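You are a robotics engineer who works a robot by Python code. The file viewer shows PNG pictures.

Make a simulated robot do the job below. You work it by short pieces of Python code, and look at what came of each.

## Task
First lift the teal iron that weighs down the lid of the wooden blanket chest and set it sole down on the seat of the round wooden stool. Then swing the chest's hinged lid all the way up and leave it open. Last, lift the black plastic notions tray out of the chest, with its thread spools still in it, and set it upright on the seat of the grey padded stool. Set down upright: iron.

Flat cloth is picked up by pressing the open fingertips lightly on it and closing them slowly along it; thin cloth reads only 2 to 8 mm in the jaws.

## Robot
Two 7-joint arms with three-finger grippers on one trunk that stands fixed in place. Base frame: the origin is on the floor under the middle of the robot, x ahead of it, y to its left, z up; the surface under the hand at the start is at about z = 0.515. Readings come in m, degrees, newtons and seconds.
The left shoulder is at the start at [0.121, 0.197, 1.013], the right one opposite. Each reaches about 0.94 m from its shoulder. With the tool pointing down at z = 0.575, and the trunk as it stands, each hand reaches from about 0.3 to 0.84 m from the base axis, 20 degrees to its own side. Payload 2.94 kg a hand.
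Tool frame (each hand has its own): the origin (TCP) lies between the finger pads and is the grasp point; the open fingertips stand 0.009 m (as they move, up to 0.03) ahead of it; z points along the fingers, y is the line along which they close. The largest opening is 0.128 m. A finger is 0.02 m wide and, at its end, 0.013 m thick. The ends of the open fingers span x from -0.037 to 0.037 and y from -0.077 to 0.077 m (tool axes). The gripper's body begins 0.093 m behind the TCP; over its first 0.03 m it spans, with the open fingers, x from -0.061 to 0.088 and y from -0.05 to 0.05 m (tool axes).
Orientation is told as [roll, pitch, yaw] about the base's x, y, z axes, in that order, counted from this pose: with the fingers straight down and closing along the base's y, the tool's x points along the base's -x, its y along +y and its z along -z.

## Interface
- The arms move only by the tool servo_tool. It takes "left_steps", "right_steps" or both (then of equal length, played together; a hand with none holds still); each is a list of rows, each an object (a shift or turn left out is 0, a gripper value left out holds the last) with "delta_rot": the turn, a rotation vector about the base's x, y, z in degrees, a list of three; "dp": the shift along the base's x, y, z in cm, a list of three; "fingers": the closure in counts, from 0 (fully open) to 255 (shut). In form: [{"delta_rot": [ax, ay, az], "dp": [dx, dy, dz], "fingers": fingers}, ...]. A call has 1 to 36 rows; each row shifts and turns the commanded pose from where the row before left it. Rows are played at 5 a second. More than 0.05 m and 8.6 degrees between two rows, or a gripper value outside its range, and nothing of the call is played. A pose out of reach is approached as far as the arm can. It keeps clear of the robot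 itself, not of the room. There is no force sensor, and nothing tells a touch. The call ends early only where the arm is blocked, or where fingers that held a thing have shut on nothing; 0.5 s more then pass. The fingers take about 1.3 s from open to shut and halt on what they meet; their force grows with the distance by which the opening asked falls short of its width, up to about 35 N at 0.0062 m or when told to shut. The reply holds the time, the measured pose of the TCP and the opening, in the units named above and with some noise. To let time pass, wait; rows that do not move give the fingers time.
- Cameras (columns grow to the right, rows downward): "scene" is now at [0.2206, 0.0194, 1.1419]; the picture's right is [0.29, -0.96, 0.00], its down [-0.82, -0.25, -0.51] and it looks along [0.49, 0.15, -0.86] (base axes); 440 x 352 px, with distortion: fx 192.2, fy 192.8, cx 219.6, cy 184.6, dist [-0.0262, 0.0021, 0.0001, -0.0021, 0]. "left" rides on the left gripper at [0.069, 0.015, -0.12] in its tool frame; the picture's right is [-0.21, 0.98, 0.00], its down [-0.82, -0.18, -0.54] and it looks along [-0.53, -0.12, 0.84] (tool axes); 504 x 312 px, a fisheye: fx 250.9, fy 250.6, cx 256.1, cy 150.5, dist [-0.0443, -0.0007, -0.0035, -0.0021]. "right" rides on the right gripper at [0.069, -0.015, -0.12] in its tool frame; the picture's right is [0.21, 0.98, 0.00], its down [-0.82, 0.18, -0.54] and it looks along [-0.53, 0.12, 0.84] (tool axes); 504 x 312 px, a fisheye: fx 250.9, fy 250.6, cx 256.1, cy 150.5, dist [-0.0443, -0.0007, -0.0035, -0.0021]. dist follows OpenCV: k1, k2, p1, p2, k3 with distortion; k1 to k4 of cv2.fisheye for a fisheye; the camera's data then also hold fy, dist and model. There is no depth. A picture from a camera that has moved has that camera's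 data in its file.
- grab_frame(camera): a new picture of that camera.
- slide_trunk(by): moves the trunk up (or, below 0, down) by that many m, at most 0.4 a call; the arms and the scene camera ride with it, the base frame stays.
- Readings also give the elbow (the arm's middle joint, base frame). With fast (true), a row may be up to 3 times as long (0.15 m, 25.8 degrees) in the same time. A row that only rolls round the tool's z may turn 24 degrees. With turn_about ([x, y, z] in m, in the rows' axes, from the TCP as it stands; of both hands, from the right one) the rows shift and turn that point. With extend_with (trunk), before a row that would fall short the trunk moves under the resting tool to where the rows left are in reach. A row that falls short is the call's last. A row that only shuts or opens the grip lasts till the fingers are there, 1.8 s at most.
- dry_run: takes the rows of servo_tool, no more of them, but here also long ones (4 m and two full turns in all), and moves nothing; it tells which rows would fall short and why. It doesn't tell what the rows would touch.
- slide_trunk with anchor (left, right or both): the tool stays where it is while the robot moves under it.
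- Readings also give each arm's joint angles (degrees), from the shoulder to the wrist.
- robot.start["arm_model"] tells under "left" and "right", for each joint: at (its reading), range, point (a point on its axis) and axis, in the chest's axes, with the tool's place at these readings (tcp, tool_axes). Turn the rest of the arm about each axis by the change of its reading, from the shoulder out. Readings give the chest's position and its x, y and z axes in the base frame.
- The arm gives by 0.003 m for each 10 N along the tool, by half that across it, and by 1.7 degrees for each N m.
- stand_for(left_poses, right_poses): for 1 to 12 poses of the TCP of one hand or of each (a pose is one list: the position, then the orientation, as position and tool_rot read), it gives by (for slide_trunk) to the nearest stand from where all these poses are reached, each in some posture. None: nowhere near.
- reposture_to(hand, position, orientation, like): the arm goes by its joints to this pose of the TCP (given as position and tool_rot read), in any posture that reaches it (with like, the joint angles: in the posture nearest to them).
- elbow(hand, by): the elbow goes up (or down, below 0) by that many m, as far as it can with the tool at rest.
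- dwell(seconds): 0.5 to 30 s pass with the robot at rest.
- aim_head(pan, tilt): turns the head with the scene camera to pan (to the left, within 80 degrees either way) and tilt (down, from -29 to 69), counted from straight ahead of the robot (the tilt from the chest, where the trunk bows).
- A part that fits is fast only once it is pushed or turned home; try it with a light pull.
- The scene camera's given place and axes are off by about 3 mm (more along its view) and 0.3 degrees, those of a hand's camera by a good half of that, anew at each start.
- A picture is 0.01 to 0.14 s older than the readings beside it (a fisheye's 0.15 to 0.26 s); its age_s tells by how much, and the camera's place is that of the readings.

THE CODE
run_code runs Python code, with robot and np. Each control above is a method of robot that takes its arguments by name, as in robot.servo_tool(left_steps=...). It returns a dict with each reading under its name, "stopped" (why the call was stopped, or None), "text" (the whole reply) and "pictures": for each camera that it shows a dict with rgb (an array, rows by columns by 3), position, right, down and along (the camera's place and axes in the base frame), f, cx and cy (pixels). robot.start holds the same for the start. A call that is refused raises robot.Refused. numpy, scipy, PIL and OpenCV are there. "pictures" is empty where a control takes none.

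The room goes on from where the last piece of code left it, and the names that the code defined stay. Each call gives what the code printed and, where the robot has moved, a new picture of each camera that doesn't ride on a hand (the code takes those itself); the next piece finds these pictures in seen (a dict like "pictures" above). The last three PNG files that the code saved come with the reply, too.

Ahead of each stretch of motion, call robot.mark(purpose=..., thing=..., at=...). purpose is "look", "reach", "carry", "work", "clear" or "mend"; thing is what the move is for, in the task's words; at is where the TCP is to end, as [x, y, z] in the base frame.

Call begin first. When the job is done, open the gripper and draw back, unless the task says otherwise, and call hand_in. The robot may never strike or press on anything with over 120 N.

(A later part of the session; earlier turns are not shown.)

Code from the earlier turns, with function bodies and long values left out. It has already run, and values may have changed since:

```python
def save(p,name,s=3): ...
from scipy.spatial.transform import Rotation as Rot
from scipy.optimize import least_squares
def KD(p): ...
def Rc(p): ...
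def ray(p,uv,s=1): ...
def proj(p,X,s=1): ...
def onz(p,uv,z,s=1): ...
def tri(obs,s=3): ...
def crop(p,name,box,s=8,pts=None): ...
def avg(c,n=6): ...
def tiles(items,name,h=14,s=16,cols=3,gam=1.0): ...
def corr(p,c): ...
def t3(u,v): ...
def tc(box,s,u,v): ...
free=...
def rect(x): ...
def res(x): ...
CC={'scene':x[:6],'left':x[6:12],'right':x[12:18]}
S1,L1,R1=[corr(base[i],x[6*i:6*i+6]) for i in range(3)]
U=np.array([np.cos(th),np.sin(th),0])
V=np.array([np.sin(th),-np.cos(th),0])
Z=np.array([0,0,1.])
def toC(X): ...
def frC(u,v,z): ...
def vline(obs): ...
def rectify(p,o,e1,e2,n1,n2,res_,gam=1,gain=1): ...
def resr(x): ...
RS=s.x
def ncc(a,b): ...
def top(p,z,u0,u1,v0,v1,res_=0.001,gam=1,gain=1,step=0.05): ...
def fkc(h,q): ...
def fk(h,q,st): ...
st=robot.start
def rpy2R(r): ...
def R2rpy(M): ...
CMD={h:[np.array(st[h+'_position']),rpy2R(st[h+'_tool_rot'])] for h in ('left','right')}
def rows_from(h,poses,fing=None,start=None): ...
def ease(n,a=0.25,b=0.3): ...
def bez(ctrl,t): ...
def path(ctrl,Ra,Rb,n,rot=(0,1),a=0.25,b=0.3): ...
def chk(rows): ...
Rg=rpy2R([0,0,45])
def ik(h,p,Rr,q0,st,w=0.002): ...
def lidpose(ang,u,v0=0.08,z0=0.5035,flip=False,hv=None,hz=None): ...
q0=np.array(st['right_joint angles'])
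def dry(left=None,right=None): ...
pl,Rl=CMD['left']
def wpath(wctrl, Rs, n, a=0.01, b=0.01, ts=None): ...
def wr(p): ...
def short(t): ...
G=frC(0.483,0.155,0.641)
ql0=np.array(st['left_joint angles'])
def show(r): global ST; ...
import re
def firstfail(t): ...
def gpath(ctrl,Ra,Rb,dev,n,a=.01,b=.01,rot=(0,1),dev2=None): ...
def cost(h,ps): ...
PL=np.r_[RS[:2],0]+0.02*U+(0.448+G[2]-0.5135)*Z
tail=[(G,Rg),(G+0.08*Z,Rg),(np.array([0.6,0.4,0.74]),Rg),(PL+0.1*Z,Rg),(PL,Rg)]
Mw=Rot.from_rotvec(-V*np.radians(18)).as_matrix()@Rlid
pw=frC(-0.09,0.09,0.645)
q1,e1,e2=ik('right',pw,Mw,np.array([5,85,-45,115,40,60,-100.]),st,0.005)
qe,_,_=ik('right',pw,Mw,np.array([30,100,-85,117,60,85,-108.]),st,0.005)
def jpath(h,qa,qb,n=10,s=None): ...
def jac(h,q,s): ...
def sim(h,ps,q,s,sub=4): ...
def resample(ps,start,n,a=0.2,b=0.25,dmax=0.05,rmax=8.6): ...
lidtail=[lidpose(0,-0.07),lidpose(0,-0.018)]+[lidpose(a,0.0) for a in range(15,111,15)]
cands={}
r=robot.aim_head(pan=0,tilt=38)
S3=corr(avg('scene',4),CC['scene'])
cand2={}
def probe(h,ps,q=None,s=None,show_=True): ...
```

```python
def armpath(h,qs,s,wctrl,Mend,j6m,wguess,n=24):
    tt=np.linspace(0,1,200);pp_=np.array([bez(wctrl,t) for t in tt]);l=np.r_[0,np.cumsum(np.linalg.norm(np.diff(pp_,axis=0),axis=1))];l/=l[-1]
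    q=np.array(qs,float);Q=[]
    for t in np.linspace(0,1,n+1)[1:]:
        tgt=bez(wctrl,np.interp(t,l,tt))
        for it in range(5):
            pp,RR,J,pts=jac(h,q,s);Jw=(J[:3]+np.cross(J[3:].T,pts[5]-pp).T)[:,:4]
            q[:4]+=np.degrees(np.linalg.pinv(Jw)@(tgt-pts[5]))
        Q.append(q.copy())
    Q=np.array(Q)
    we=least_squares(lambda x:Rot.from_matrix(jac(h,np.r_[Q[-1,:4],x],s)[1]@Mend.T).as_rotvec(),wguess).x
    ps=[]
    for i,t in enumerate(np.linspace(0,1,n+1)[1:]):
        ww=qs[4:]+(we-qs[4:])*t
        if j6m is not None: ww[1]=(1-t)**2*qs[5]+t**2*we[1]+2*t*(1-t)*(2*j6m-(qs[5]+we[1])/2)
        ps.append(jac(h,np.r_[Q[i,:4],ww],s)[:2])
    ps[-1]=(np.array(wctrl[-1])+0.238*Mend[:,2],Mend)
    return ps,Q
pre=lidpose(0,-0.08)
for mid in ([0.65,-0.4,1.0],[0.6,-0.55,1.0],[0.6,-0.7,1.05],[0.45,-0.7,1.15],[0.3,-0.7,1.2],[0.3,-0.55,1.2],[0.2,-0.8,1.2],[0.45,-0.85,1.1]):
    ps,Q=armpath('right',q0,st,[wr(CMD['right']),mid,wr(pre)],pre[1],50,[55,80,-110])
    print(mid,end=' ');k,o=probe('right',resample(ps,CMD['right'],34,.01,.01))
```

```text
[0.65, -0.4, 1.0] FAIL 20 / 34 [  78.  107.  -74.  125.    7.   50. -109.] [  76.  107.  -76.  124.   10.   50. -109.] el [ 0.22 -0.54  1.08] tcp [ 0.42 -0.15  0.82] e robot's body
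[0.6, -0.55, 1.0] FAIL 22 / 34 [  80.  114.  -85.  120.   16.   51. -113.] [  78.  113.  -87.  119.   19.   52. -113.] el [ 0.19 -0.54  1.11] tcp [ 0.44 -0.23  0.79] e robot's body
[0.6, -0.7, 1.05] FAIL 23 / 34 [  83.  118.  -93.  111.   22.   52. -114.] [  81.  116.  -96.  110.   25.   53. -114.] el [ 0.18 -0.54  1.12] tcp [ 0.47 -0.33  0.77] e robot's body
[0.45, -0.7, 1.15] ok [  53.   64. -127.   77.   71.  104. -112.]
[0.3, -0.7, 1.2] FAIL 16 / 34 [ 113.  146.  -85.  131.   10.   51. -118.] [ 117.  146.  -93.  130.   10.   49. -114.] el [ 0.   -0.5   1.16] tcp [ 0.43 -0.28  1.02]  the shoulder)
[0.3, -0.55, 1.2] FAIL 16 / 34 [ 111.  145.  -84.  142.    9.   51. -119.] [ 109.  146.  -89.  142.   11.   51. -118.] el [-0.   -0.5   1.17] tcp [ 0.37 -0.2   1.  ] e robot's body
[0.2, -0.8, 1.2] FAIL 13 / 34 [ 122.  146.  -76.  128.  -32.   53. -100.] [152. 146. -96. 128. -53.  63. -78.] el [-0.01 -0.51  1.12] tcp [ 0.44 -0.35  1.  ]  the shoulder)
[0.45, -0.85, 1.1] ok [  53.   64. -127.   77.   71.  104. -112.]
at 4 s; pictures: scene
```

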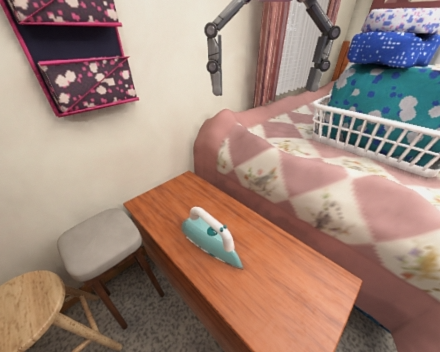

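```python
import itertools
def handpts(h,w=0.128,tip=0.03):
    pts=[(x,y,z) for x in(-.037,0,.037) for y in(-(w/2+.013),-w/2,w/2,w/2+.013) for z in (tip,0,-0.03)]
    pts+=[(x,y,-0.06) for x in(-.04,.04) for y in(-(w/2+.025),w/2+.025)]
    pts+=[(x,y,z) for x in(-.065,0,.095) for y in(-.06,0,.06) for z in(-.093,-.13,-.17)]
    pts+=[(x,y,z) for x in(-.06,.06) for y in(-.06,.06) for z in(-.238,-.29)]
    return np.array(pts)
def boxd(Pc,lo,hi):
    d=np.maximum(np.array(lo)-Pc,Pc-np.array(hi));return np.where((d<0).all(1),d.max(1),np.linalg.norm(np.maximum(d,0),axis=1)).min()
OBS={'chest':([0,0,0],[0.954,0.411,0.515]),'bed':([-0.33,0.47,0],[1,2,0.78]),'wall':([0.995,-2,0],[2,2,3]),'dresser':([0.4,-1.3,0],[1,-0.70,1.5]),'grey':([0.665,-0.295,0],[0.945,-0.02,0.555]),'org':([0.88,-0.35,0.93],[1,0.1,2]),'basket':([-0.1,0.85,0.7],[0.9,1.4,1.4])}
def clear(h,ps,w=0.128,tip=0.03,obs=None):
    obs=obs or OBS;hp=handpts(h,w,tip);out={}
    for k,(lo,hi) in obs.items():
        d=[boxd(toC(hp@M.T+p),lo,hi) for p,M in ps];out[k]=(round(float(min(d)),3),int(np.argmin(d))+1)
    return out
pre=lidpose(0,-0.085,v0=0.075)
best=[]
for mid,mid2,j6m in itertools.product(([0.5,-0.5,1.22],[0.48,-0.55,1.2]),([0.3,-0.66,0.95],[0.2,-0.68,0.95],[0.15,-0.62,0.9]),(45,55)):
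    ps,Q=armpath('right',q0,st,[wr(CMD['right']),mid,mid2,wr(pre)],pre[1],j6m,[55,80,-110],n=36)
    ps=resample(ps,CMD['right'],36,.08,.12)
    print(mid,mid2,j6m,np.round(cost('right',ps)),np.round(chk(rows_from('right',ps)),1),{k:v for k,v in clear('right',ps,0.06).items() if k in('chest','bed')},end=' ');k,o=probe('right',ps)
    if not k: best.append(ps)
```

```text
[0.5, -0.5, 1.22] [0.3, -0.66, 0.95] 45 [ 88. 260.] [4.3 8.4] {'chest': (0.055, 34), 'bed': (0.131, 26)} FAIL 22 / 36 [ 100.  136. -102.  121.   22.   47. -116.] [  98.  135. -107.  120.   24.   48. -116.] el [ 0.07 -0.52  1.16] tcp [ 0.45 -0.37  0.85] e robot's body
[0.5, -0.5, 1.22] [0.3, -0.66, 0.95] 55 [ 84. 249.] [4.3 8.1] {'chest': (0.053, 32), 'bed': (0.136, 26)} FAIL 22 / 36 [ 100.  136. -104.  120.   21.   57. -116.] [  99.  134. -108.  120.   24.   58. -115.] el [ 0.07 -0.52  1.16] tcp [ 0.43 -0.35  0.87] e robot's body
[0.5, -0.5, 1.22] [0.2, -0.68, 0.95] 45 [ 91. 270.] [4.6 8.8] {'chest': (0.055, 36), 'bed': (0.136, 25)} FAIL 18 / 36 [ 107.  141.  -88.  124.   13.   46. -119.] [ 106.  142.  -93.  124.   16.   46. -118.] el [ 0.03 -0.51  1.17] tcp [ 0.48 -0.34  0.97] e robot's body
[0.5, -0.5, 1.22] [0.2, -0.68, 0.95] 55 [ 88. 259.] [4.6 8.4] {'chest': (0.055, 36), 'bed': (0.147, 25)} FAIL 18 / 36 [ 107.  141.  -90.  124.   12.   56. -118.] [ 106.  142.  -94.  124.   15.   56. -117.] el [ 0.02 -0.51  1.17] tcp [ 0.44 -0.32  0.98] e robot's body
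[0.5, -0.5, 1.22] [0.15, -0.62, 0.9] 45 [ 87. 269.] [4.7 8.7] {'chest': (0.055, 36), 'bed': (0.165, 25)} FAIL 18 / 36 [ 106.  142.  -88.  130.   14.   46. -119.] [ 105.  143.  -93.  130.   16.   46. -119.] el [ 0.02 -0.5   1.17] tcp [ 0.45 -0.3   0.96] e robot's body
[0.5, -0.5, 1.22] [0.15, -0.62, 0.9] 55 [ 84. 259.] [4.7 8.4] {'chest': (0.055, 36), 'bed': (0.173, 26)} FAIL 18 / 36 [ 106.  143.  -90.  130.   13.   56. -118.] [ 105.  144.  -95.  130.   16.   56. -117.] el [ 0.02 -0.5   1.17] tcp [ 0.42 -0.28  0.97] e robot's body
[0.48, -0.55, 1.2] [0.3, -0.66, 0.95] 45 [ 91. 262.] [4.3 8.5] {'chest': (0.055, 34), 'bed': (0.125, 26)} FAIL 22 / 36 [ 101.  136. -103.  119.   22.   47. -116.] [ 100.  135. -108.  118.   24.   48. -115.] el [ 0.07 -0.52  1.16] tcp [ 0.46 -0.39  0.85] e robot's body
[0.48, -0.55, 1.2] [0.3, -0.66, 0.95] 55 [ 86. 251.] [4.3 8.1] {'chest': (0.054, 32), 'bed': (0.13, 26)} FAIL 22 / 36 [ 101.  136. -104.  118.   21.   57. -115.] [ 100.  135. -109.  118.   24.   58. -115.] el [ 0.07 -0.52  1.16] tcp [ 0.44 -0.36  0.87] e robot's body
[0.48, -0.55, 1.2] [0.2, -0.68, 0.95] 45 [ 94. 272.] [4.6 8.9] {'chest': (0.055, 36), 'bed': (0.128, 25)} FAIL 18 / 36 [ 107.  141.  -88.  122.   13.   46. -119.] [ 107.  142.  -93.  122.   16.   46. -118.] el [ 0.02 -0.51  1.17] tcp [ 0.48 -0.36  0.98] e robot's body
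[0.48, -0.55, 1.2] [0.2, -0.68, 0.95] 55 [ 90. 261.] [4.6 8.5] {'chest': (0.055, 36), 'bed': (0.139, 25)} FAIL 18 / 36 [ 108.  141.  -90.  122.   12.   56. -118.] [ 107.  142.  -95.  122.   15.   56. -117.] el [ 0.02 -0.51  1.17] tcp [ 0.45 -0.34  0.98] e robot's body
[0.48, -0.55, 1.2] [0.15, -0.62, 0.9] 45 [ 89. 272.] [4.7 8.8] {'chest': (0.055, 36), 'bed': (0.155, 25)} FAIL 18 / 36 [ 107.  142.  -89.  128.   14.   46. -119.] [ 106.  144.  -94.  128.   17.   46. -118.] el [ 0.02 -0.5   1.17] tcp [ 0.46 -0.32  0.97] e robot's body
[0.48, -0.55, 1.2] [0.15, -0.62, 0.9] 55 [ 86. 261.] [4.7 8.5] {'chest': (0.055, 36), 'bed': (0.166, 25)} FAIL 18 / 36 [ 107.  143.  -91.  128.   13.   56. -118.] [ 106.  144.  -95.  128.   16.   56. -117.] el [ 0.02 -0.5   1.17] tcp [ 0.43 -0.3   0.98] e robot's body
at 4 s; pictures: scene
```

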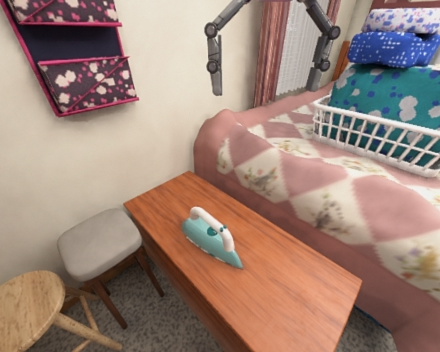

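```python
for qa,qb in [([40,85,-10,80,90,-60,40],[160,85,-60,80,90,-60,40]),([40,70,-20,60,90,-60,40],[160,70,-40,60,90,-60,40]),([40,55,-10,40,90,-60,40],[140,55,-10,40,90,-60,40]),([50,40,0,30,90,-60,40],[130,40,0,30,90,-60,40]),([50,70,0,25,90,-60,40],[130,70,0,25,90,-60,40])]:
    qa,qb=np.array(qa,float),np.array(qb,float)
    ps=jpath('left',ql0,qa,6)+jpath('left',qa,qb,30);k,o=probe('left',ps);print('   ',short(dry(left=ps)))
for qa,qb in [([135,60,-65,25,-64,60,-110],[60,60,-65,25,-64,60,-110]),([135,45,-65,25,-64,60,-110],[60,45,-65,25,-64,60,-110]),([135,80,-65,25,-64,60,-110],[60,80,-65,25,-64,60,-110])]:
  for n in (30,12,6):
    qa,qb=np.array(qa,float),np.array(qb,float)
    ps=jpath('right',q0,qa,6)+jpath('right',qa,qb,n);k,o=probe('right',ps);print('   ',short(dry(right=ps)))
```

```text
ok [138.  69. -15.  79.  67. -81.  35.]
    every row is in reach
FAIL 20 / 36 [ 88.  61.  -9.  60.  75. -70.  39.] [ 92.  61.  -9.  60.  74. -70.  38.] el [0.41 0.42 0.95] tcp [0.88 0.35 0.93] e robot's body
    left hand would fall short: row 20, 21, 22, 23, 24, 25, 26, 27, 28, 29, 30, 31, 32, 33, 34, 35, 36 (row 20: the arm would meet the robot's body; short by 0.009 m and 1.0 degrees; the last pose is in reach with the trunk moved by 0.05 m)
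FAIL 22 / 36 [ 90.  52.  -2.  40.  82. -63.  40.] [ 93.  52.  -2.  40.  82. -63.  40.] el [0.43 0.38 0.92] tcp [0.92 0.34 0.86] e robot's body
    left hand would fall short: row 22, 23, 24, 25, 26, 27, 28, 29, 30, 31, 32, 33, 34, 35, 36 (row 22: the arm would meet the robot's body; short by 0.004 m and 0.0 degrees; the last pose is in reach with the trunk moved by 0.25 m)
FAIL 23 / 36 [ 93.  41.  -3.  30.  93. -59.  40.] [ 95.  41.  -3.  30.  93. -59.  40.] el [0.46 0.31 0.9 ] tcp [0.94 0.21 0.8 ] e robot's body
    left hand would fall short: row 23, 24, 25, 26, 27, 28, 29, 30, 31, 32, 33, 34, 35, 36 (row 23: the arm would meet the robot's body; short by 0.034 m and 2.0 degrees; no clear posture reaches the last pose from here)
FAIL 23 / 36 [ 93.  69.   5.  25.  85. -61.  40.] [ 95.  69.   5.  25.  85. -61.  40.] el [0.39 0.45 0.99] tcp [0.86 0.6  0.95] e robot's body
    left hand would fall short: row 23, 24, 25, 26, 27, 28, 29, 30, 31, 32, 33, 34, 35, 36 (row 23: the arm would meet the robot's body; short by 0.017 m and 1.0 degrees; the last pose is in reach with the trunk moved by 0.2 m)
FAIL 6 / 36 [ 135.   59.  -58.   36.  -70.   71. -109.] [ 133.   59.  -57.   25.  -71.   61. -109.] el [ 0.46 -0.34  1.12] tcp [ 0.95 -0.29  1.12] e robot's body
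    right hand would fall short: row 6, 10, 11, 12, 13, 14, 15, 16, 17, 18, 19, 20, 21, 22, 23, 24, 25, 26, 27, 28, 29, 30, 31, 32, 33, 34, 35, 36 (row 6: the arm would meet the robot's body; short by 0.012 m and 2.0 degrees; another posture of the arm reaches the last pose)
FAIL 6 / 18 [ 135.   59.  -58.   36.  -70.   71. -109.] [ 133.   59.  -57.   25.  -71.   61. -109.] el [ 0.46 -0.34  1.12] tcp [ 0.95 -0.29  1.12] e robot's body
    right hand would fall short: row 6, 8, 9, 10, 11, 12, 13, 14, 15, 16, 17, 18 (row 6: the arm would meet the robot's body; short by 0.012 m and 2.0 degrees; another posture of the arm reaches the last pose)
FAIL 6 / 12 [ 135.   59.  -58.   36.  -70.   71. -109.] [ 133.   59.  -57.   25.  -71.   61. -109.] el [ 0.46 -0.34  1.12] tcp [ 0.95 -0.29  1.12] e robot's body
    right hand would fall short: row 6, 7, 8, 9, 10, 11, 12 (row 6: the arm would meet the robot's body; short by 0.012 m and 2.0 degrees; another posture of the arm reaches the last pose)
FAIL 6 / 36 [ 136.   47.  -59.   36.  -69.   71. -109.] [ 134.   44.  -58.   25.  -70.   61. -109.] el [ 0.49 -0.25  1.11] tcp [ 0.95 -0.08  1.08] e robot's body
    right hand would fall short: row 6, 9, 10, 11, 12, 13, 14, 15, 16, 17, 18, 19, 20, 21, 22, 23, 24, 25, 26, 27, 28, 29, 30, 31, 32, 33, 34, 35, 36 (row 6: the arm would meet the robot's body; short by 0.028 m and 5.0 degrees; another posture of the arm reaches the last pose)
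FAIL 6 / 18 [ 136.   47.  -59.   36.  -69.   71. -109.] [ 134.   44.  -58.   25.  -70.   61. -109.] el [ 0.49 -0.25  1.11] tcp [ 0.95 -0.08  1.08] e robot's body
    right hand would fall short: row 6, 7, 8, 9, 10, 11, 12, 13, 14, 15, 16, 17, 18 (row 6: the arm would meet the robot's body; short by 0.028 m and 5.0 degrees; another posture of the arm reaches the last pose)
FAIL 6 / 12 [ 136.   47.  -59.   36.  -69.   71. -109.] [ 134.   44.  -58.   25.  -70.   61. -109.] el [ 0.49 -0.25  1.11] tcp [ 0.95 -0.08  1.08] e robot's body
    right hand would fall short: row 6, 7, 8, 9, 10, 11, 12 (row 6: the arm would meet the robot's body; short by 0.028 m and 5.0 degrees; another posture of the arm reaches the last pose)
FAIL 8 / 36 [ 130.   79.  -56.   25.  -71.   62. -109.] [ 128.   79.  -56.   25.  -71.   62. -109.] el [ 0.38 -0.45  1.12] tcp [ 0.86 -0.57  1.11] e robot's body
    right hand would fall short: row 8, 12, 13, 14, 15, 16, 17, 18, 19, 20, 21, 22, 23, 24, 25, 26, 27, 28, 29, 30, 31, 32, 33, 34, 35, 36 (row 8: the arm would meet the robot's body; short by 0.029 m and 2.0 degrees; another posture of the arm reaches the last pose)
FAIL 7 / 18 [ 132.   79.  -55.   25.  -72.   62. -109.] [ 126.   79.  -56.   25.  -71.   61. -109.] el [ 0.38 -0.45  1.11] tcp [ 0.86 -0.58  1.1 ] e robot's body
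    right hand would fall short: row 7, 9, 10, 11, 12, 13, 14, 15, 16, 17, 18 (row 7: the arm would meet the robot's body; short by 0.048 m and 4.0 degrees; another posture of the arm reaches the last pose)
FAIL 7 / 12 [ 132.   79.  -55.   25.  -72.   62. -109.] [ 120.   79.  -57.   25.  -70.   61. -109.] el [ 0.38 -0.46  1.09] tcp [ 0.85 -0.6   1.03] e robot's body
    right hand would fall short: row 7, 8, 9, 10, 11, 12 (row 7: the arm would meet the robot's body; short by 0.098 m and 8.0 degrees; another posture of the arm reaches the last pose)
at 4 s; pictures: scene
```

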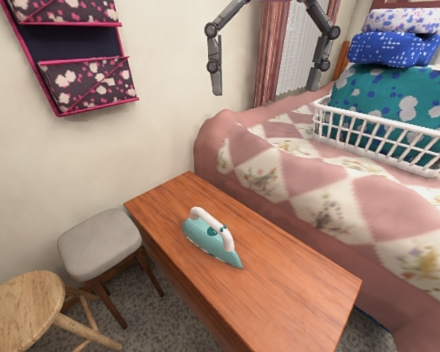

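```python
robot.mark(purpose='reach',thing="chest's hinged lid",at=[float(a) for a in pw])
try:
    r=robot.reposture_to(hand='right',position=[float(a) for a in pw],orientation=[float(a) for a in R2rpy(Mw)],like=[float(a) for a in q1])
    show(r);CMD['right']=[pw,Mw]
    R2=corr(avg('right',3),CC['right']);save(R2,'a.png',3)
except robot.Refused as e: print('refused',e)
```

```text
refused it found no way there; nothing moved
at 4 s; pictures: scene
```

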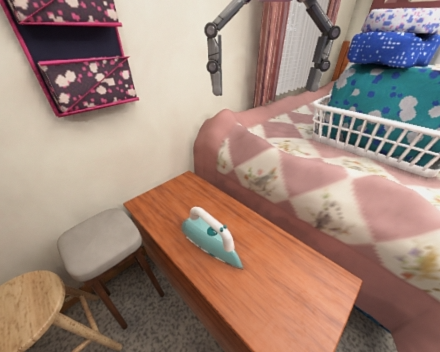

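```python
for j2 in (85,92,100,115,122,130,140):
    qa=np.array([150,j2,-65,8,-64,60,-110.]);qb=qa.copy();qb[0]=40;qc=qb.copy();qc[1]=60
    ps=jpath('right',q0,qa,8)+jpath('right',qa,qb,22)+jpath('right',qb,qc,6);print(j2,end=' ');k,o=probe('right',ps);print('   ',short(dry(right=ps)))
```

```text
85 FAIL 10 / 36 [ 140.   86.  -52.   12.  -75.   60. -107.] [ 136.   86.  -52.   12.  -74.   60. -107.] el [ 0.34 -0.47  1.15] tcp [ 0.77 -0.73  1.18] e robot's body
    right hand would fall short: row 10, 11, 13, 14, 15, 16, 17, 18, 19, 20, 21, 22, 23, 24, 25, 26, 27, 28, 29, 30, 31, 32, 33, 34, 35, 36 (row 10: the arm would meet the robot's body; short by 0.01 m and 1.0 degrees; another posture of the arm reaches the last pose)
92 FAIL 10 / 36 [ 139.   93.  -49.   12.  -75.   60. -107.] [ 134.   93.  -49.   12.  -75.   60. -107.] el [ 0.31 -0.49  1.14] tcp [ 0.69 -0.8   1.18] e robot's body
    right hand would fall short: row 10, 14, 15, 16, 17, 18, 19, 20, 21, 22, 23, 24, 25, 26, 27, 28, 29, 30, 31, 32, 33, 34, 35, 36 (row 10: the arm would meet the robot's body; short by 0.01 m and 1.0 degrees; another posture of the arm reaches the last pose)
100 FAIL 9 / 36 [ 122.  104.  -42.   19.  -63.   58. -102.] [ 134.  101.  -44.   12.  -75.   60. -107.] el [ 0.26 -0.52  1.14] tcp [ 0.6  -0.87  1.21] m is stretched
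    right hand would fall short: row 9, 16, 19, 27 (row 9: the arm is stretched; short by 0.032 m and 5.0 degrees; another posture of the arm reaches the last pose)
115 FAIL 31 / 36 [  -8.  116. -101.    9.   21.   58. -115.] [ -57.  116.  -36.   16.    6.   53. -112.] el [ 0.2  -0.54  1.09] tcp [ 0.18 -1.04  0.97] e robot's body
    right hand would fall short: row 31, 35 (row 31: the arm would meet the robot's body; short by 0.025 m and 2.0 degrees; another posture of the arm reaches the last pose)
122 ok [  -1.  147.  147.    2. -164.   86.   64.]
    every row is in reach
130 FAIL 10 / 36 [ 130.  129. -141.    8.   29.   59. -116.] [ 125.  129. -141.    8.   28.   59. -116.] el [ 0.09 -0.54  1.1 ] tcp [ 0.2  -1.02  1.11] e robot's body
    right hand would fall short: row 10, 13, 14, 15, 34 (row 10: the arm would meet the robot's body; short by 0.003 m and 1.0 degrees; another posture of the arm reaches the last pose)
140 FAIL 10 / 36 [ 149.  138.  -24.    8. -108.   63. -110.] [ 144.  138.  -24.    8. -108.   63. -110.] el [ 0.02 -0.53  1.1 ] tcp [ 0.06 -1.02  1.08] e robot's body
    right hand would fall short: row 10 (row 10: the arm would meet the robot's body; short by 0.006 m and 2.0 degrees; another posture of the arm reaches the last pose)
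at 4 s; pictures: scene
```

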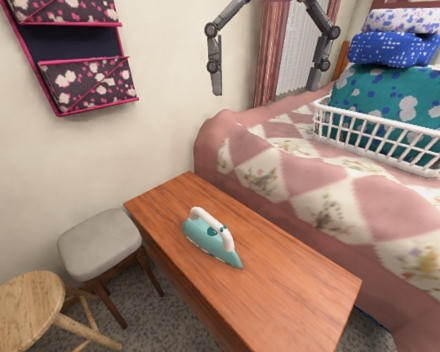

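```python
def go(left=None,right=None,lf=None,rf=None,check=True,**kw):
    a={}
    if left is not None: a['left_steps']=rows_from('left',left,lf)
    if right is not None: a['right_steps']=rows_from('right',right,rf)
    if check:
        t=robot.dry_run(**a)['text']
        if 'short' in t: print('NOT RUN:',short(t));return None
    r=robot.servo_tool(**a,**kw);show(r)
    for h,ps in (('left',left),('right',right)):
        if ps is not None:
            mp,mR=np.array(r[h+'_position']),rpy2R(r[h+'_tool_rot'])
            print(h,'err mm',((mp-ps[-1][0])*1000).round(1),'deg',Rot.from_matrix(mR@ps[-1][1].T).as_rotvec(degrees=True).round(1),'chest coords',toC(mp).round(4))
            CMD[h]=[ps[-1][0].copy(),ps[-1][1].copy()] if not r['stopped'] else [mp,mR]
    print('stopped:',r['stopped']);return r
Gp=G+0.002*Z;W1=Gp-0.075*V+0.06*Z+0.01*U
ps=path([pl,[0.53,0.44,0.72],W1],Rl,Rg,18,a=.15,b=.25)
nxt=path([W1,Gp+0.05*Z-0.01*V,Gp],Rg,Rg,6)
print(chk(rows_from('left',ps)),clear('left',ps),short(dry(left=ps+nxt)))
robot.mark(purpose='reach',thing='teal iron',at=[float(a) for a in Gp])
r=go(left=ps,lf=0)
if r:
    L2=corr(avg('left',3),CC['left']);crop(L2,'a.png',(0,0,504,312),3,[frC(u,0.155,0.641) for u in np.arange(0.42,0.57,0.02)])
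    R2=corr(avg('right',3),CC['right']);save(R2,'b.png',3)
```

```text
(np.float64(4.114557708369504), np.float64(3.1134686346863605)) {'chest': (0.158, 18), 'bed': (0.301, 18), 'wall': (0.251, 1), 'dresser': (0.289, 1), 'grey': (0.153, 13), 'org': (0.136, 1), 'basket': (0.681, 18)} left hand would fall short: row 21 (row 21: the arm would meet the robot's body; short by 0.01 m and 0.0 degrees; another posture of the arm reaches the last pose)
t: 8.7
left_position: [0.6641, 0.0901, 0.7053]
left_tool_rot: [0.4, 0.1, 45.1]
left_width: 0.1282
left_joint angles: [92.3, 46.8, -43.3, 88.5, 65.8, -102.8, 97.7]
left_elbow: [0.4429, 0.3351, 0.8824]
right_position: [0.559, -0.0689, 1.1113]
right_tool_rot: [0.0, 0.0, 0.0]
right_width: 0.1284
right_joint angles: [148.1, 61.8, -65.4, 90.8, -64.4, 115.3, -109.9]
right_elbow: [0.4311, -0.3394, 1.1909]
left joints allow a turn about the tool's z of: [270.0, -80.0]
trunk travel left (down, up): [-0.23, 0.317]
chest position: [0.0896, 0.0002, 1.029]
chest axes: [[0.7867, 0.0, -0.6173], [0.0, 1.0, 0.0], [0.6173, 0.0, 0.7867]]
head pan, tilt: [0.0, 37.9]
left err mm [-0.2  0.3  2.3] deg [0.2 0.4 0.1] chest coords [0.4931 0.0796 0.7053]
stopped: None
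at 9 s; pictures: scene, a.png, b.png
```

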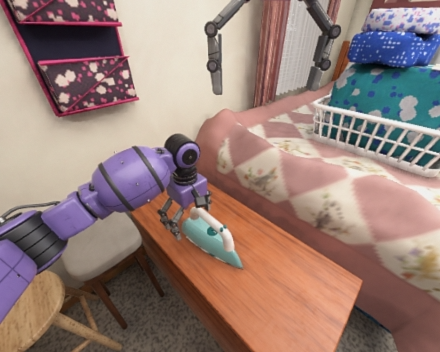

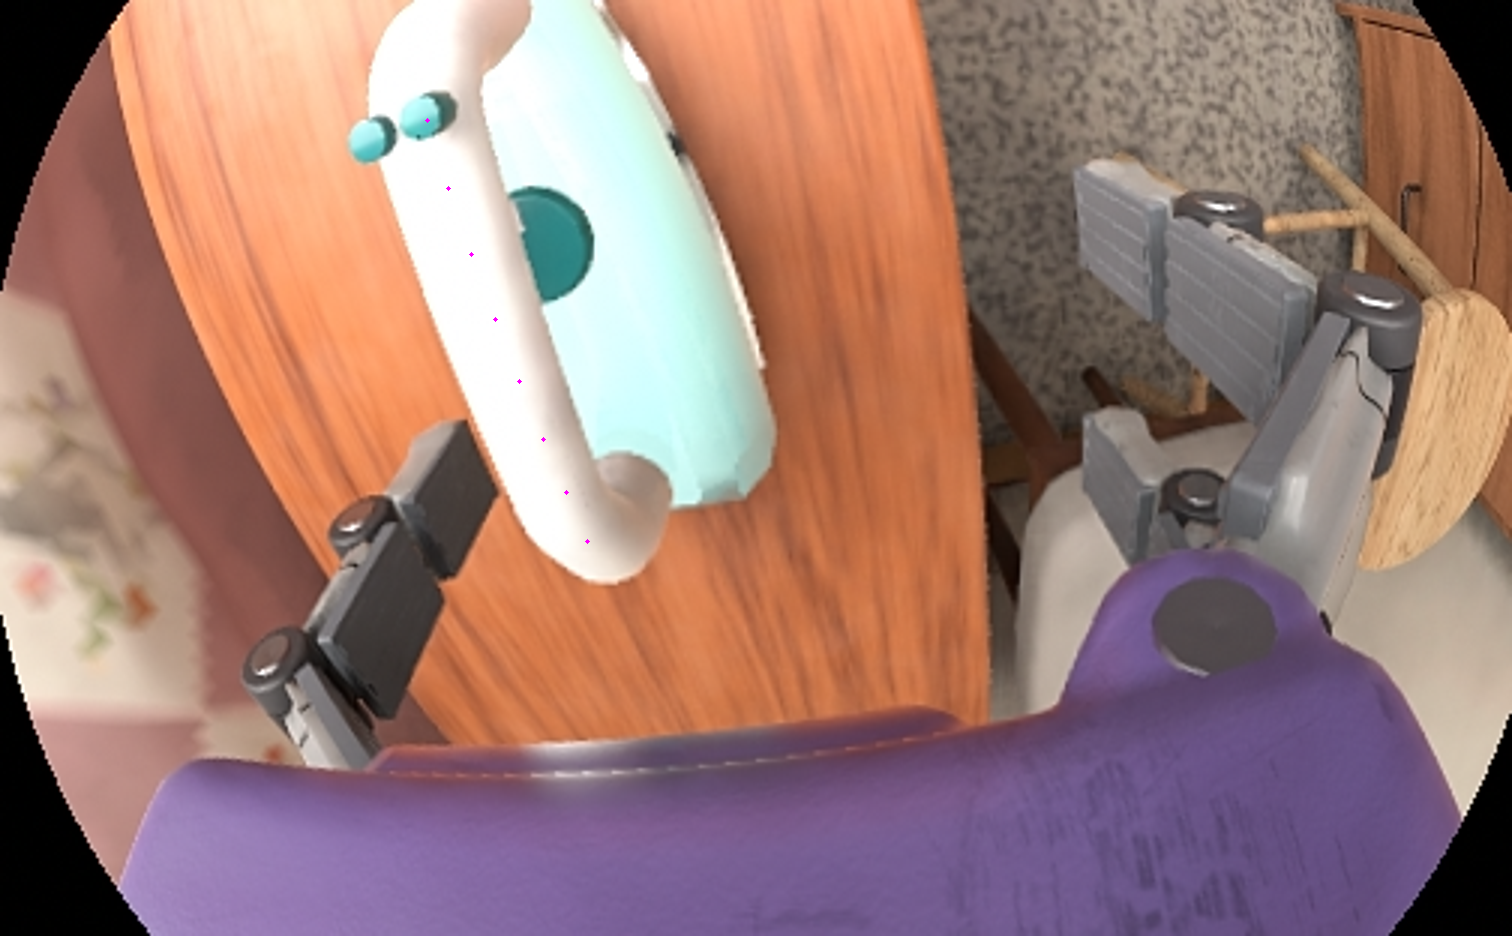

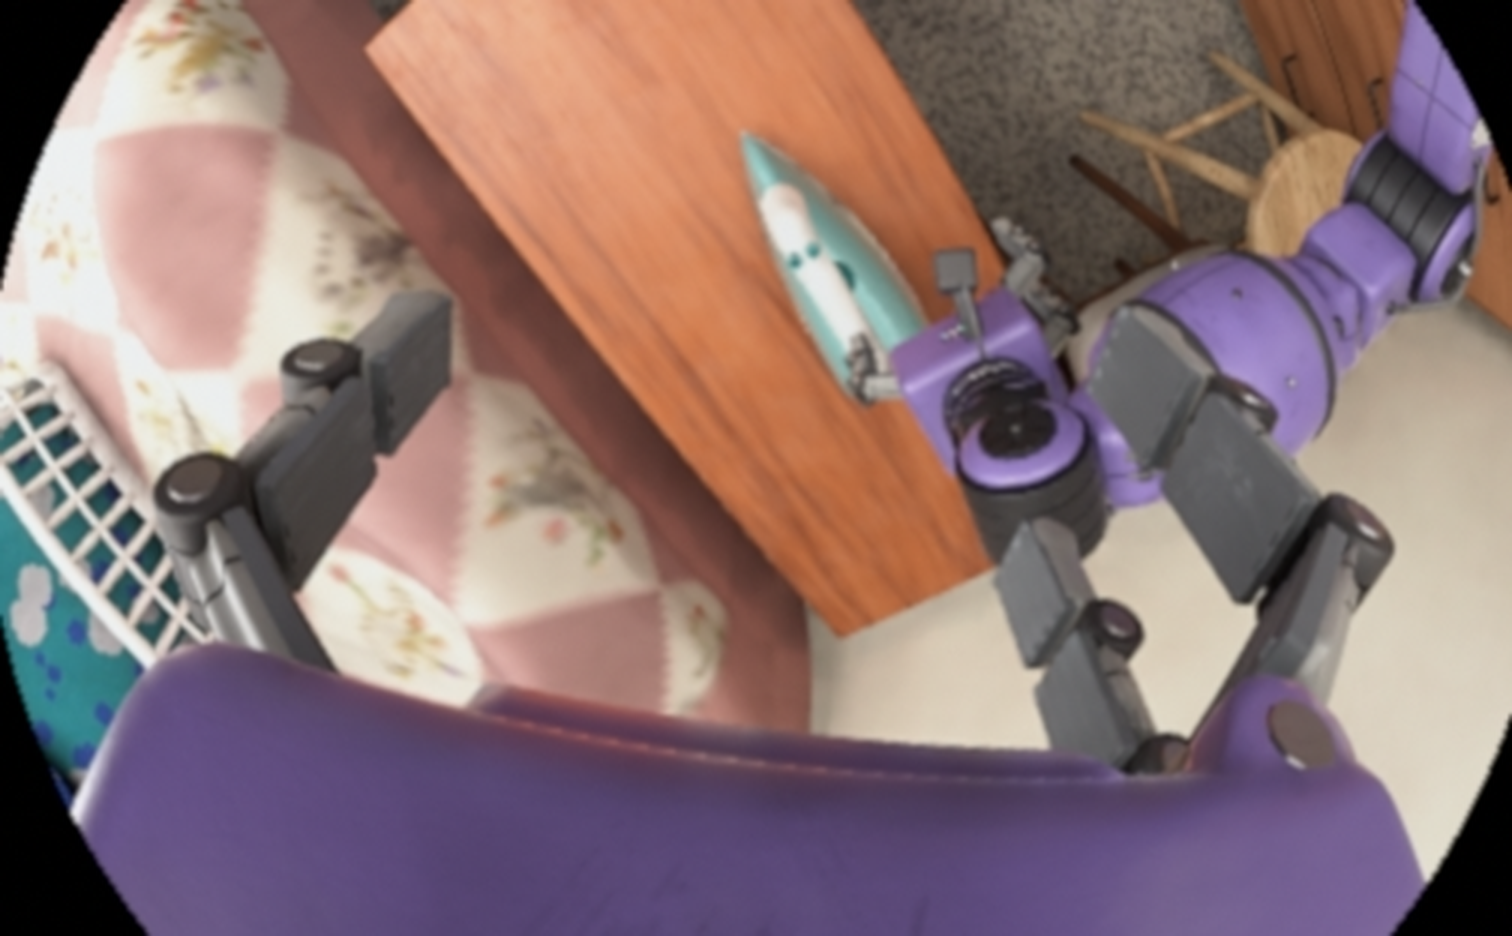

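```python
print('btn',toC(tri([(L2,t3(421,116)),(R1,free[1][2][1]),(L1,free[1][1][1]),(S1,free[1][0][1])],1)[0]),toC(tri([(L2,t3(368,140)),(R1,free[2][2][1]),(L1,free[2][1][1]),(S1,free[2][0][1])],1)[0]))
print('dial',toC(tri([(L1,tc((85,100),10,403,484)),(S1,tc((210,110),10,458,412))],1)[0]))
print('lid z',[(z,toC(onz(L2,q,z,3)).round(4)) for z in (0.513,) for q in [(918,0),(955,230),(985,500),(110,30),(185,290),(290,510)]])
for pit in (0,5,10):
  M=rpy2R([0,-pit,45])
  for c in (Gp+0.035*Z-0.025*V,Gp+0.03*Z-0.03*V):
    nxt=path([W1,c,Gp],Rg,M,7)
    PLp=PL+0.002*Z
    carry=path([Gp,Gp+0.075*Z,Gp+0.08*Z-0.1*V,PLp+0.2*Z+0.15*V-0.1*U,PLp+0.12*Z,PLp+0.03*Z],M,M,28,a=.3,b=.3)
    print(pit,chk(rows_from('left',carry,start=(Gp,M))),end=' ');probe('left',nxt+carry)
print(np.array([toC(p) for p,_ in carry]).round(3))
```

```text
btn [0.4181 0.1461 0.6552] [0.4179 0.1627 0.6565]
dial [0.4742 0.1536 0.5945]
lid z [(0.513, array([0.4203, 0.0017, 0.513 ])), (0.513, array([0.524 , 0.0029, 0.513 ])), (0.513, array([0.6735, 0.0009, 0.513 ])), (0.513, array([0.2599, 0.4112, 0.513 ])), (0.513, array([0.4411, 0.4057, 0.513 ])), (0.513, array([0.5957, 0.4078, 0.513 ]))]
0 (np.float64(3.9987763499887325), np.float64(0.0)) ok [ 41.  87. -20.  54.  96. -70.  20.]
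0 (np.float64(3.9987763499887325), np.float64(0.0)) ok [ 41.  86. -20.  54.  96. -70.  20.]
5 (np.float64(3.9987763499887325), np.float64(4.342256469302996e-15)) ok [ 36.  92. -27.  61. 102. -59.  24.]
5 (np.float64(3.9987763499887325), np.float64(4.342256469302996e-15)) ok [ 36.  92. -27.  61. 102. -59.  24.]
10 (np.float64(3.9987763499887325), np.float64(3.088921676686328e-15)) ok [ 37.  98. -38.  68. 107. -47.  28.]
10 (np.float64(3.9987763499887325), np.float64(3.088921676686328e-15)) ok [ 37.  98. -38.  68. 107. -47.  28.]
[[ 0.483  0.155  0.648]
 [ 0.483  0.154  0.655]
 [ 0.484  0.15   0.666]
 [ 0.486  0.139  0.679]
 [ 0.491  0.122  0.69 ]
 [ 0.499  0.099  0.7  ]
 [ 0.51   0.071  0.708]
 [ 0.524  0.039  0.714]
 [ 0.54   0.003  0.72 ]
 [ 0.557 -0.033  0.724]
 [ 0.575 -0.069  0.727]
 [ 0.593 -0.104  0.728]
 [ 0.612 -0.14   0.729]
 [ 0.631 -0.175  0.729]
 [ 0.65  -0.21   0.728]
 [ 0.669 -0.245  0.725]
 [ 0.689 -0.279  0.722]
 [ 0.709 -0.314  0.716]
 [ 0.729 -0.348  0.709]
 [ 0.749 -0.381  0.699]
 [ 0.766 -0.41   0.688]
 [ 0.781 -0.433  0.675]
 [ 0.793 -0.452  0.66 ]
 [ 0.801 -0.465  0.645]
 [ 0.806 -0.472  0.631]
 [ 0.808 -0.475  0.619]
 [ 0.808 -0.476  0.612]
 [ 0.808 -0.476  0.608]]
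at 9 s; pictures: scene
```

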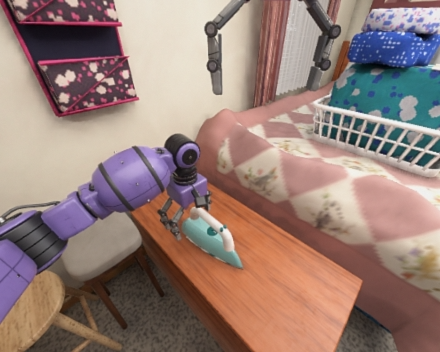

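```python
Gp=frC(0.483,0.1545,0.639)
nxt=path([W1,Gp+0.04*Z-0.025*V,Gp],Rg,Rg,7)
r=go(left=nxt+[(Gp,Rg)],lf=[0,0,0,0,30,70,110,255])
if r:
    L3=corr(avg('left',3),CC['left']);save(L3,'a.png',3);STg=r
    S4=corr(avg('scene',3),CC['scene']);crop(S4,'b.png',(150,140,280,280),8)
```

```text
t: 11.7
left_position: [0.7076, 0.0298, 0.6373]
left_tool_rot: [0.3, -0.1, 44.7]
left_width: 0.0289
left_joint angles: [95.8, 34.3, -48.2, 68.3, 59.3, -94.6, 91.7]
left_elbow: [0.4585, 0.2558, 0.8661]
right_position: [0.5595, -0.0688, 1.111]
right_tool_rot: [0.0, 0.1, 0.0]
right_width: 0.1284
right_joint angles: [148.1, 61.8, -65.3, 90.8, -64.4, 115.3, -109.9]
right_elbow: [0.4311, -0.3394, 1.1909]
left joints allow a turn about the tool's z of: [270.0, -130.0]
trunk travel left (down, up): [-0.23, 0.317]
chest position: [0.09, 0.0003, 1.0289]
chest axes: [[0.7865, 0.0, -0.6176], [0.0, 1.0, -0.0001], [0.6176, 0.0, 0.7865]]
head pan, tilt: [0.0, 37.9]
left err mm [-2.4 -0.3 -1.7] deg [ 0.3  0.1 -0.3] chest coords [0.4811 0.153  0.6373]
stopped: None
at 12 s; pictures: scene, a.png, b.png
```

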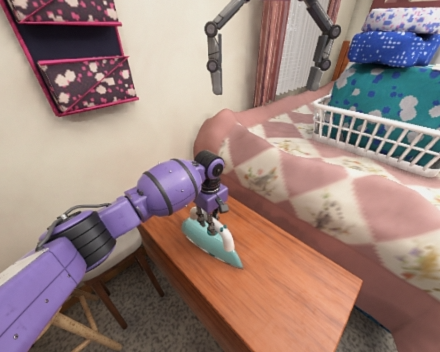

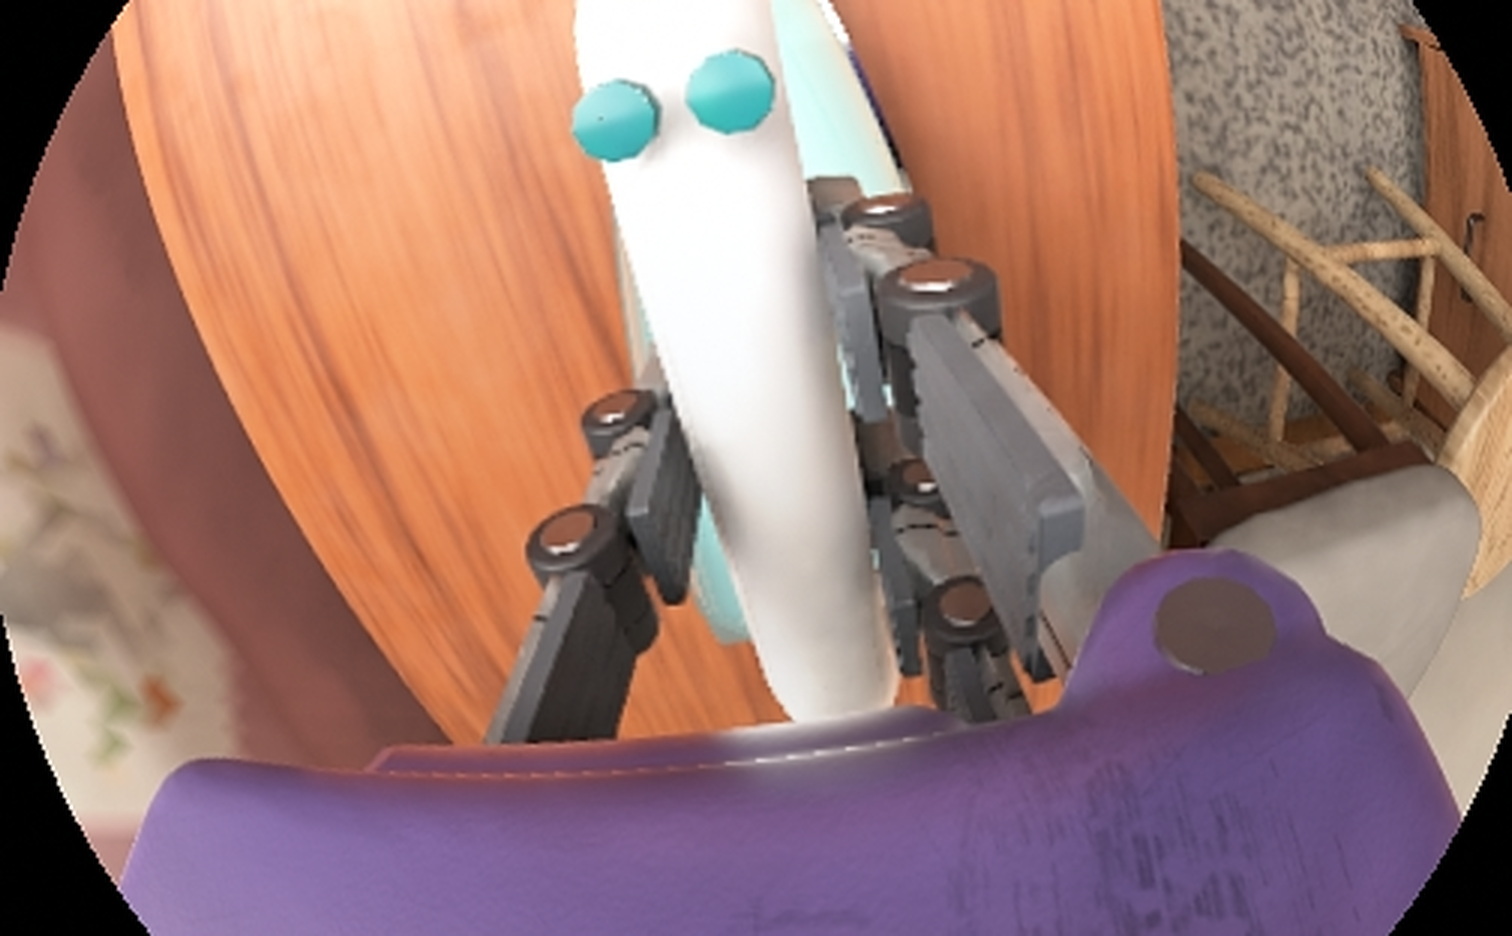

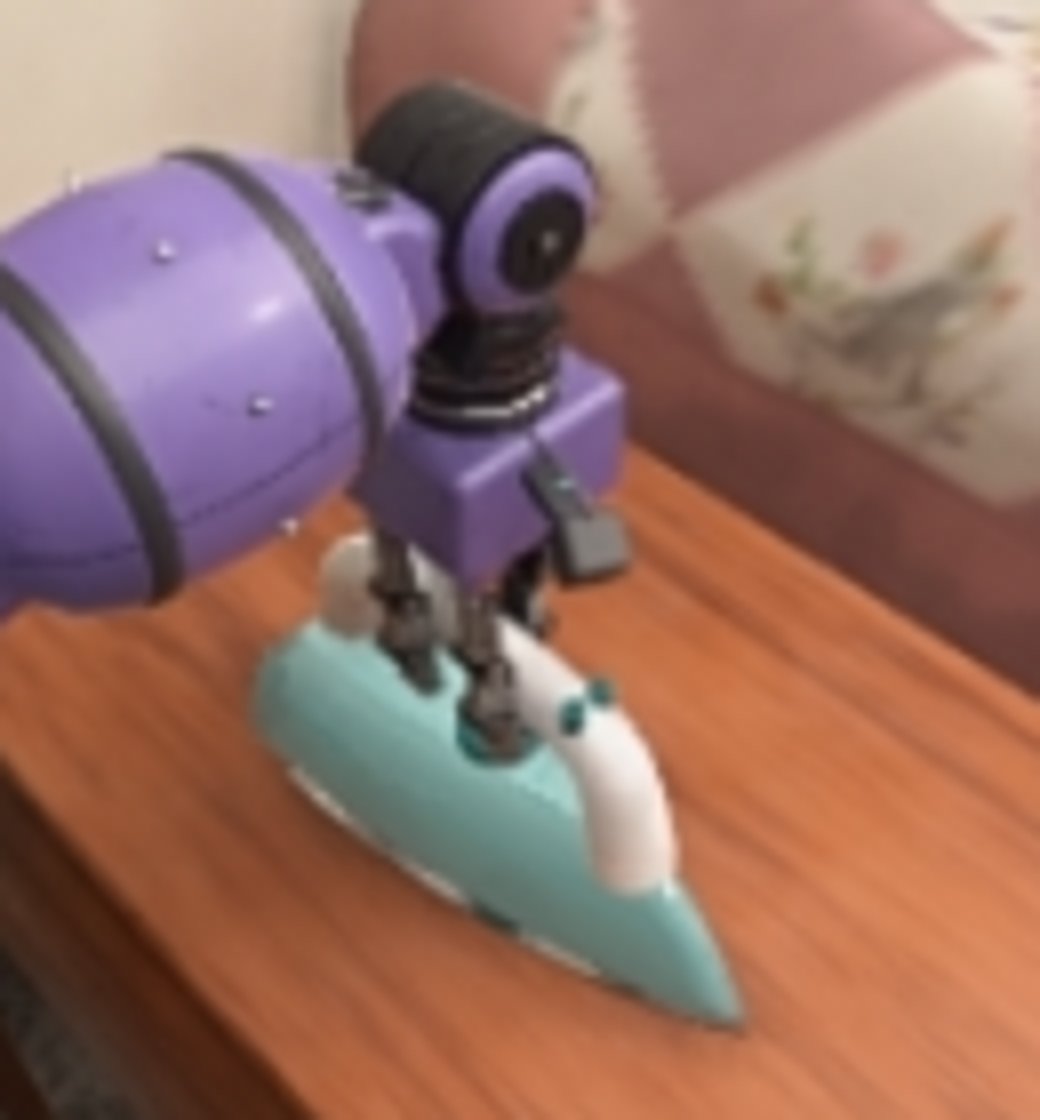

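```python
PLp=np.r_[RS[:2],0]+0.02*U+(0.448+0.6373-0.5135)*Z
robot.mark(purpose='carry',thing='teal iron',at=[float(a) for a in PLp])
W2=Gp+0.065*Z-0.055*V+0.005*U
lift=path([Gp,Gp+0.05*Z,W2],Rg,Rg,7,a=.5,b=.2)
r=go(left=lift)
if r:
    L4=corr(avg('left',3),CC['left']);save(L4,'a.png',3)
    S4=corr(avg('scene',3),CC['scene']);crop(S4,'b.png',(130,130,260,270),8)
```

```text
t: 13.7
left_position: [0.674, 0.0726, 0.7044]
left_tool_rot: [0.1, -0.2, 44.9]
left_width: 0.0292
left_joint angles: [93.6, 43.7, -43.7, 85.1, 64.2, -102.6, 97.1]
left_elbow: [0.4496, 0.3151, 0.8837]
right_position: [0.5607, -0.0678, 1.1108]
right_tool_rot: [0.0, 0.1, 0.0]
right_width: 0.1284
right_joint angles: [147.9, 61.8, -65.4, 90.9, -64.5, 115.1, -109.9]
right_elbow: [0.4292, -0.3382, 1.1966]
left joints allow a turn about the tool's z of: [270.0, -80.0]
trunk travel left (down, up): [-0.23, 0.317]
chest position: [0.0882, 0.0, 1.0307]
chest axes: [[0.7872, 0.0, -0.6167], [0.0, 1.0, -0.0001], [0.6167, 0.0001, 0.7872]]
head pan, tilt: [0.0, 37.9]
left err mm [-0.6  0.1  0.4] deg [ 0.2 -0.1 -0.1] chest coords [0.4877 0.099  0.7044]
stopped: None
at 14 s; pictures: scene, a.png, b.png
```

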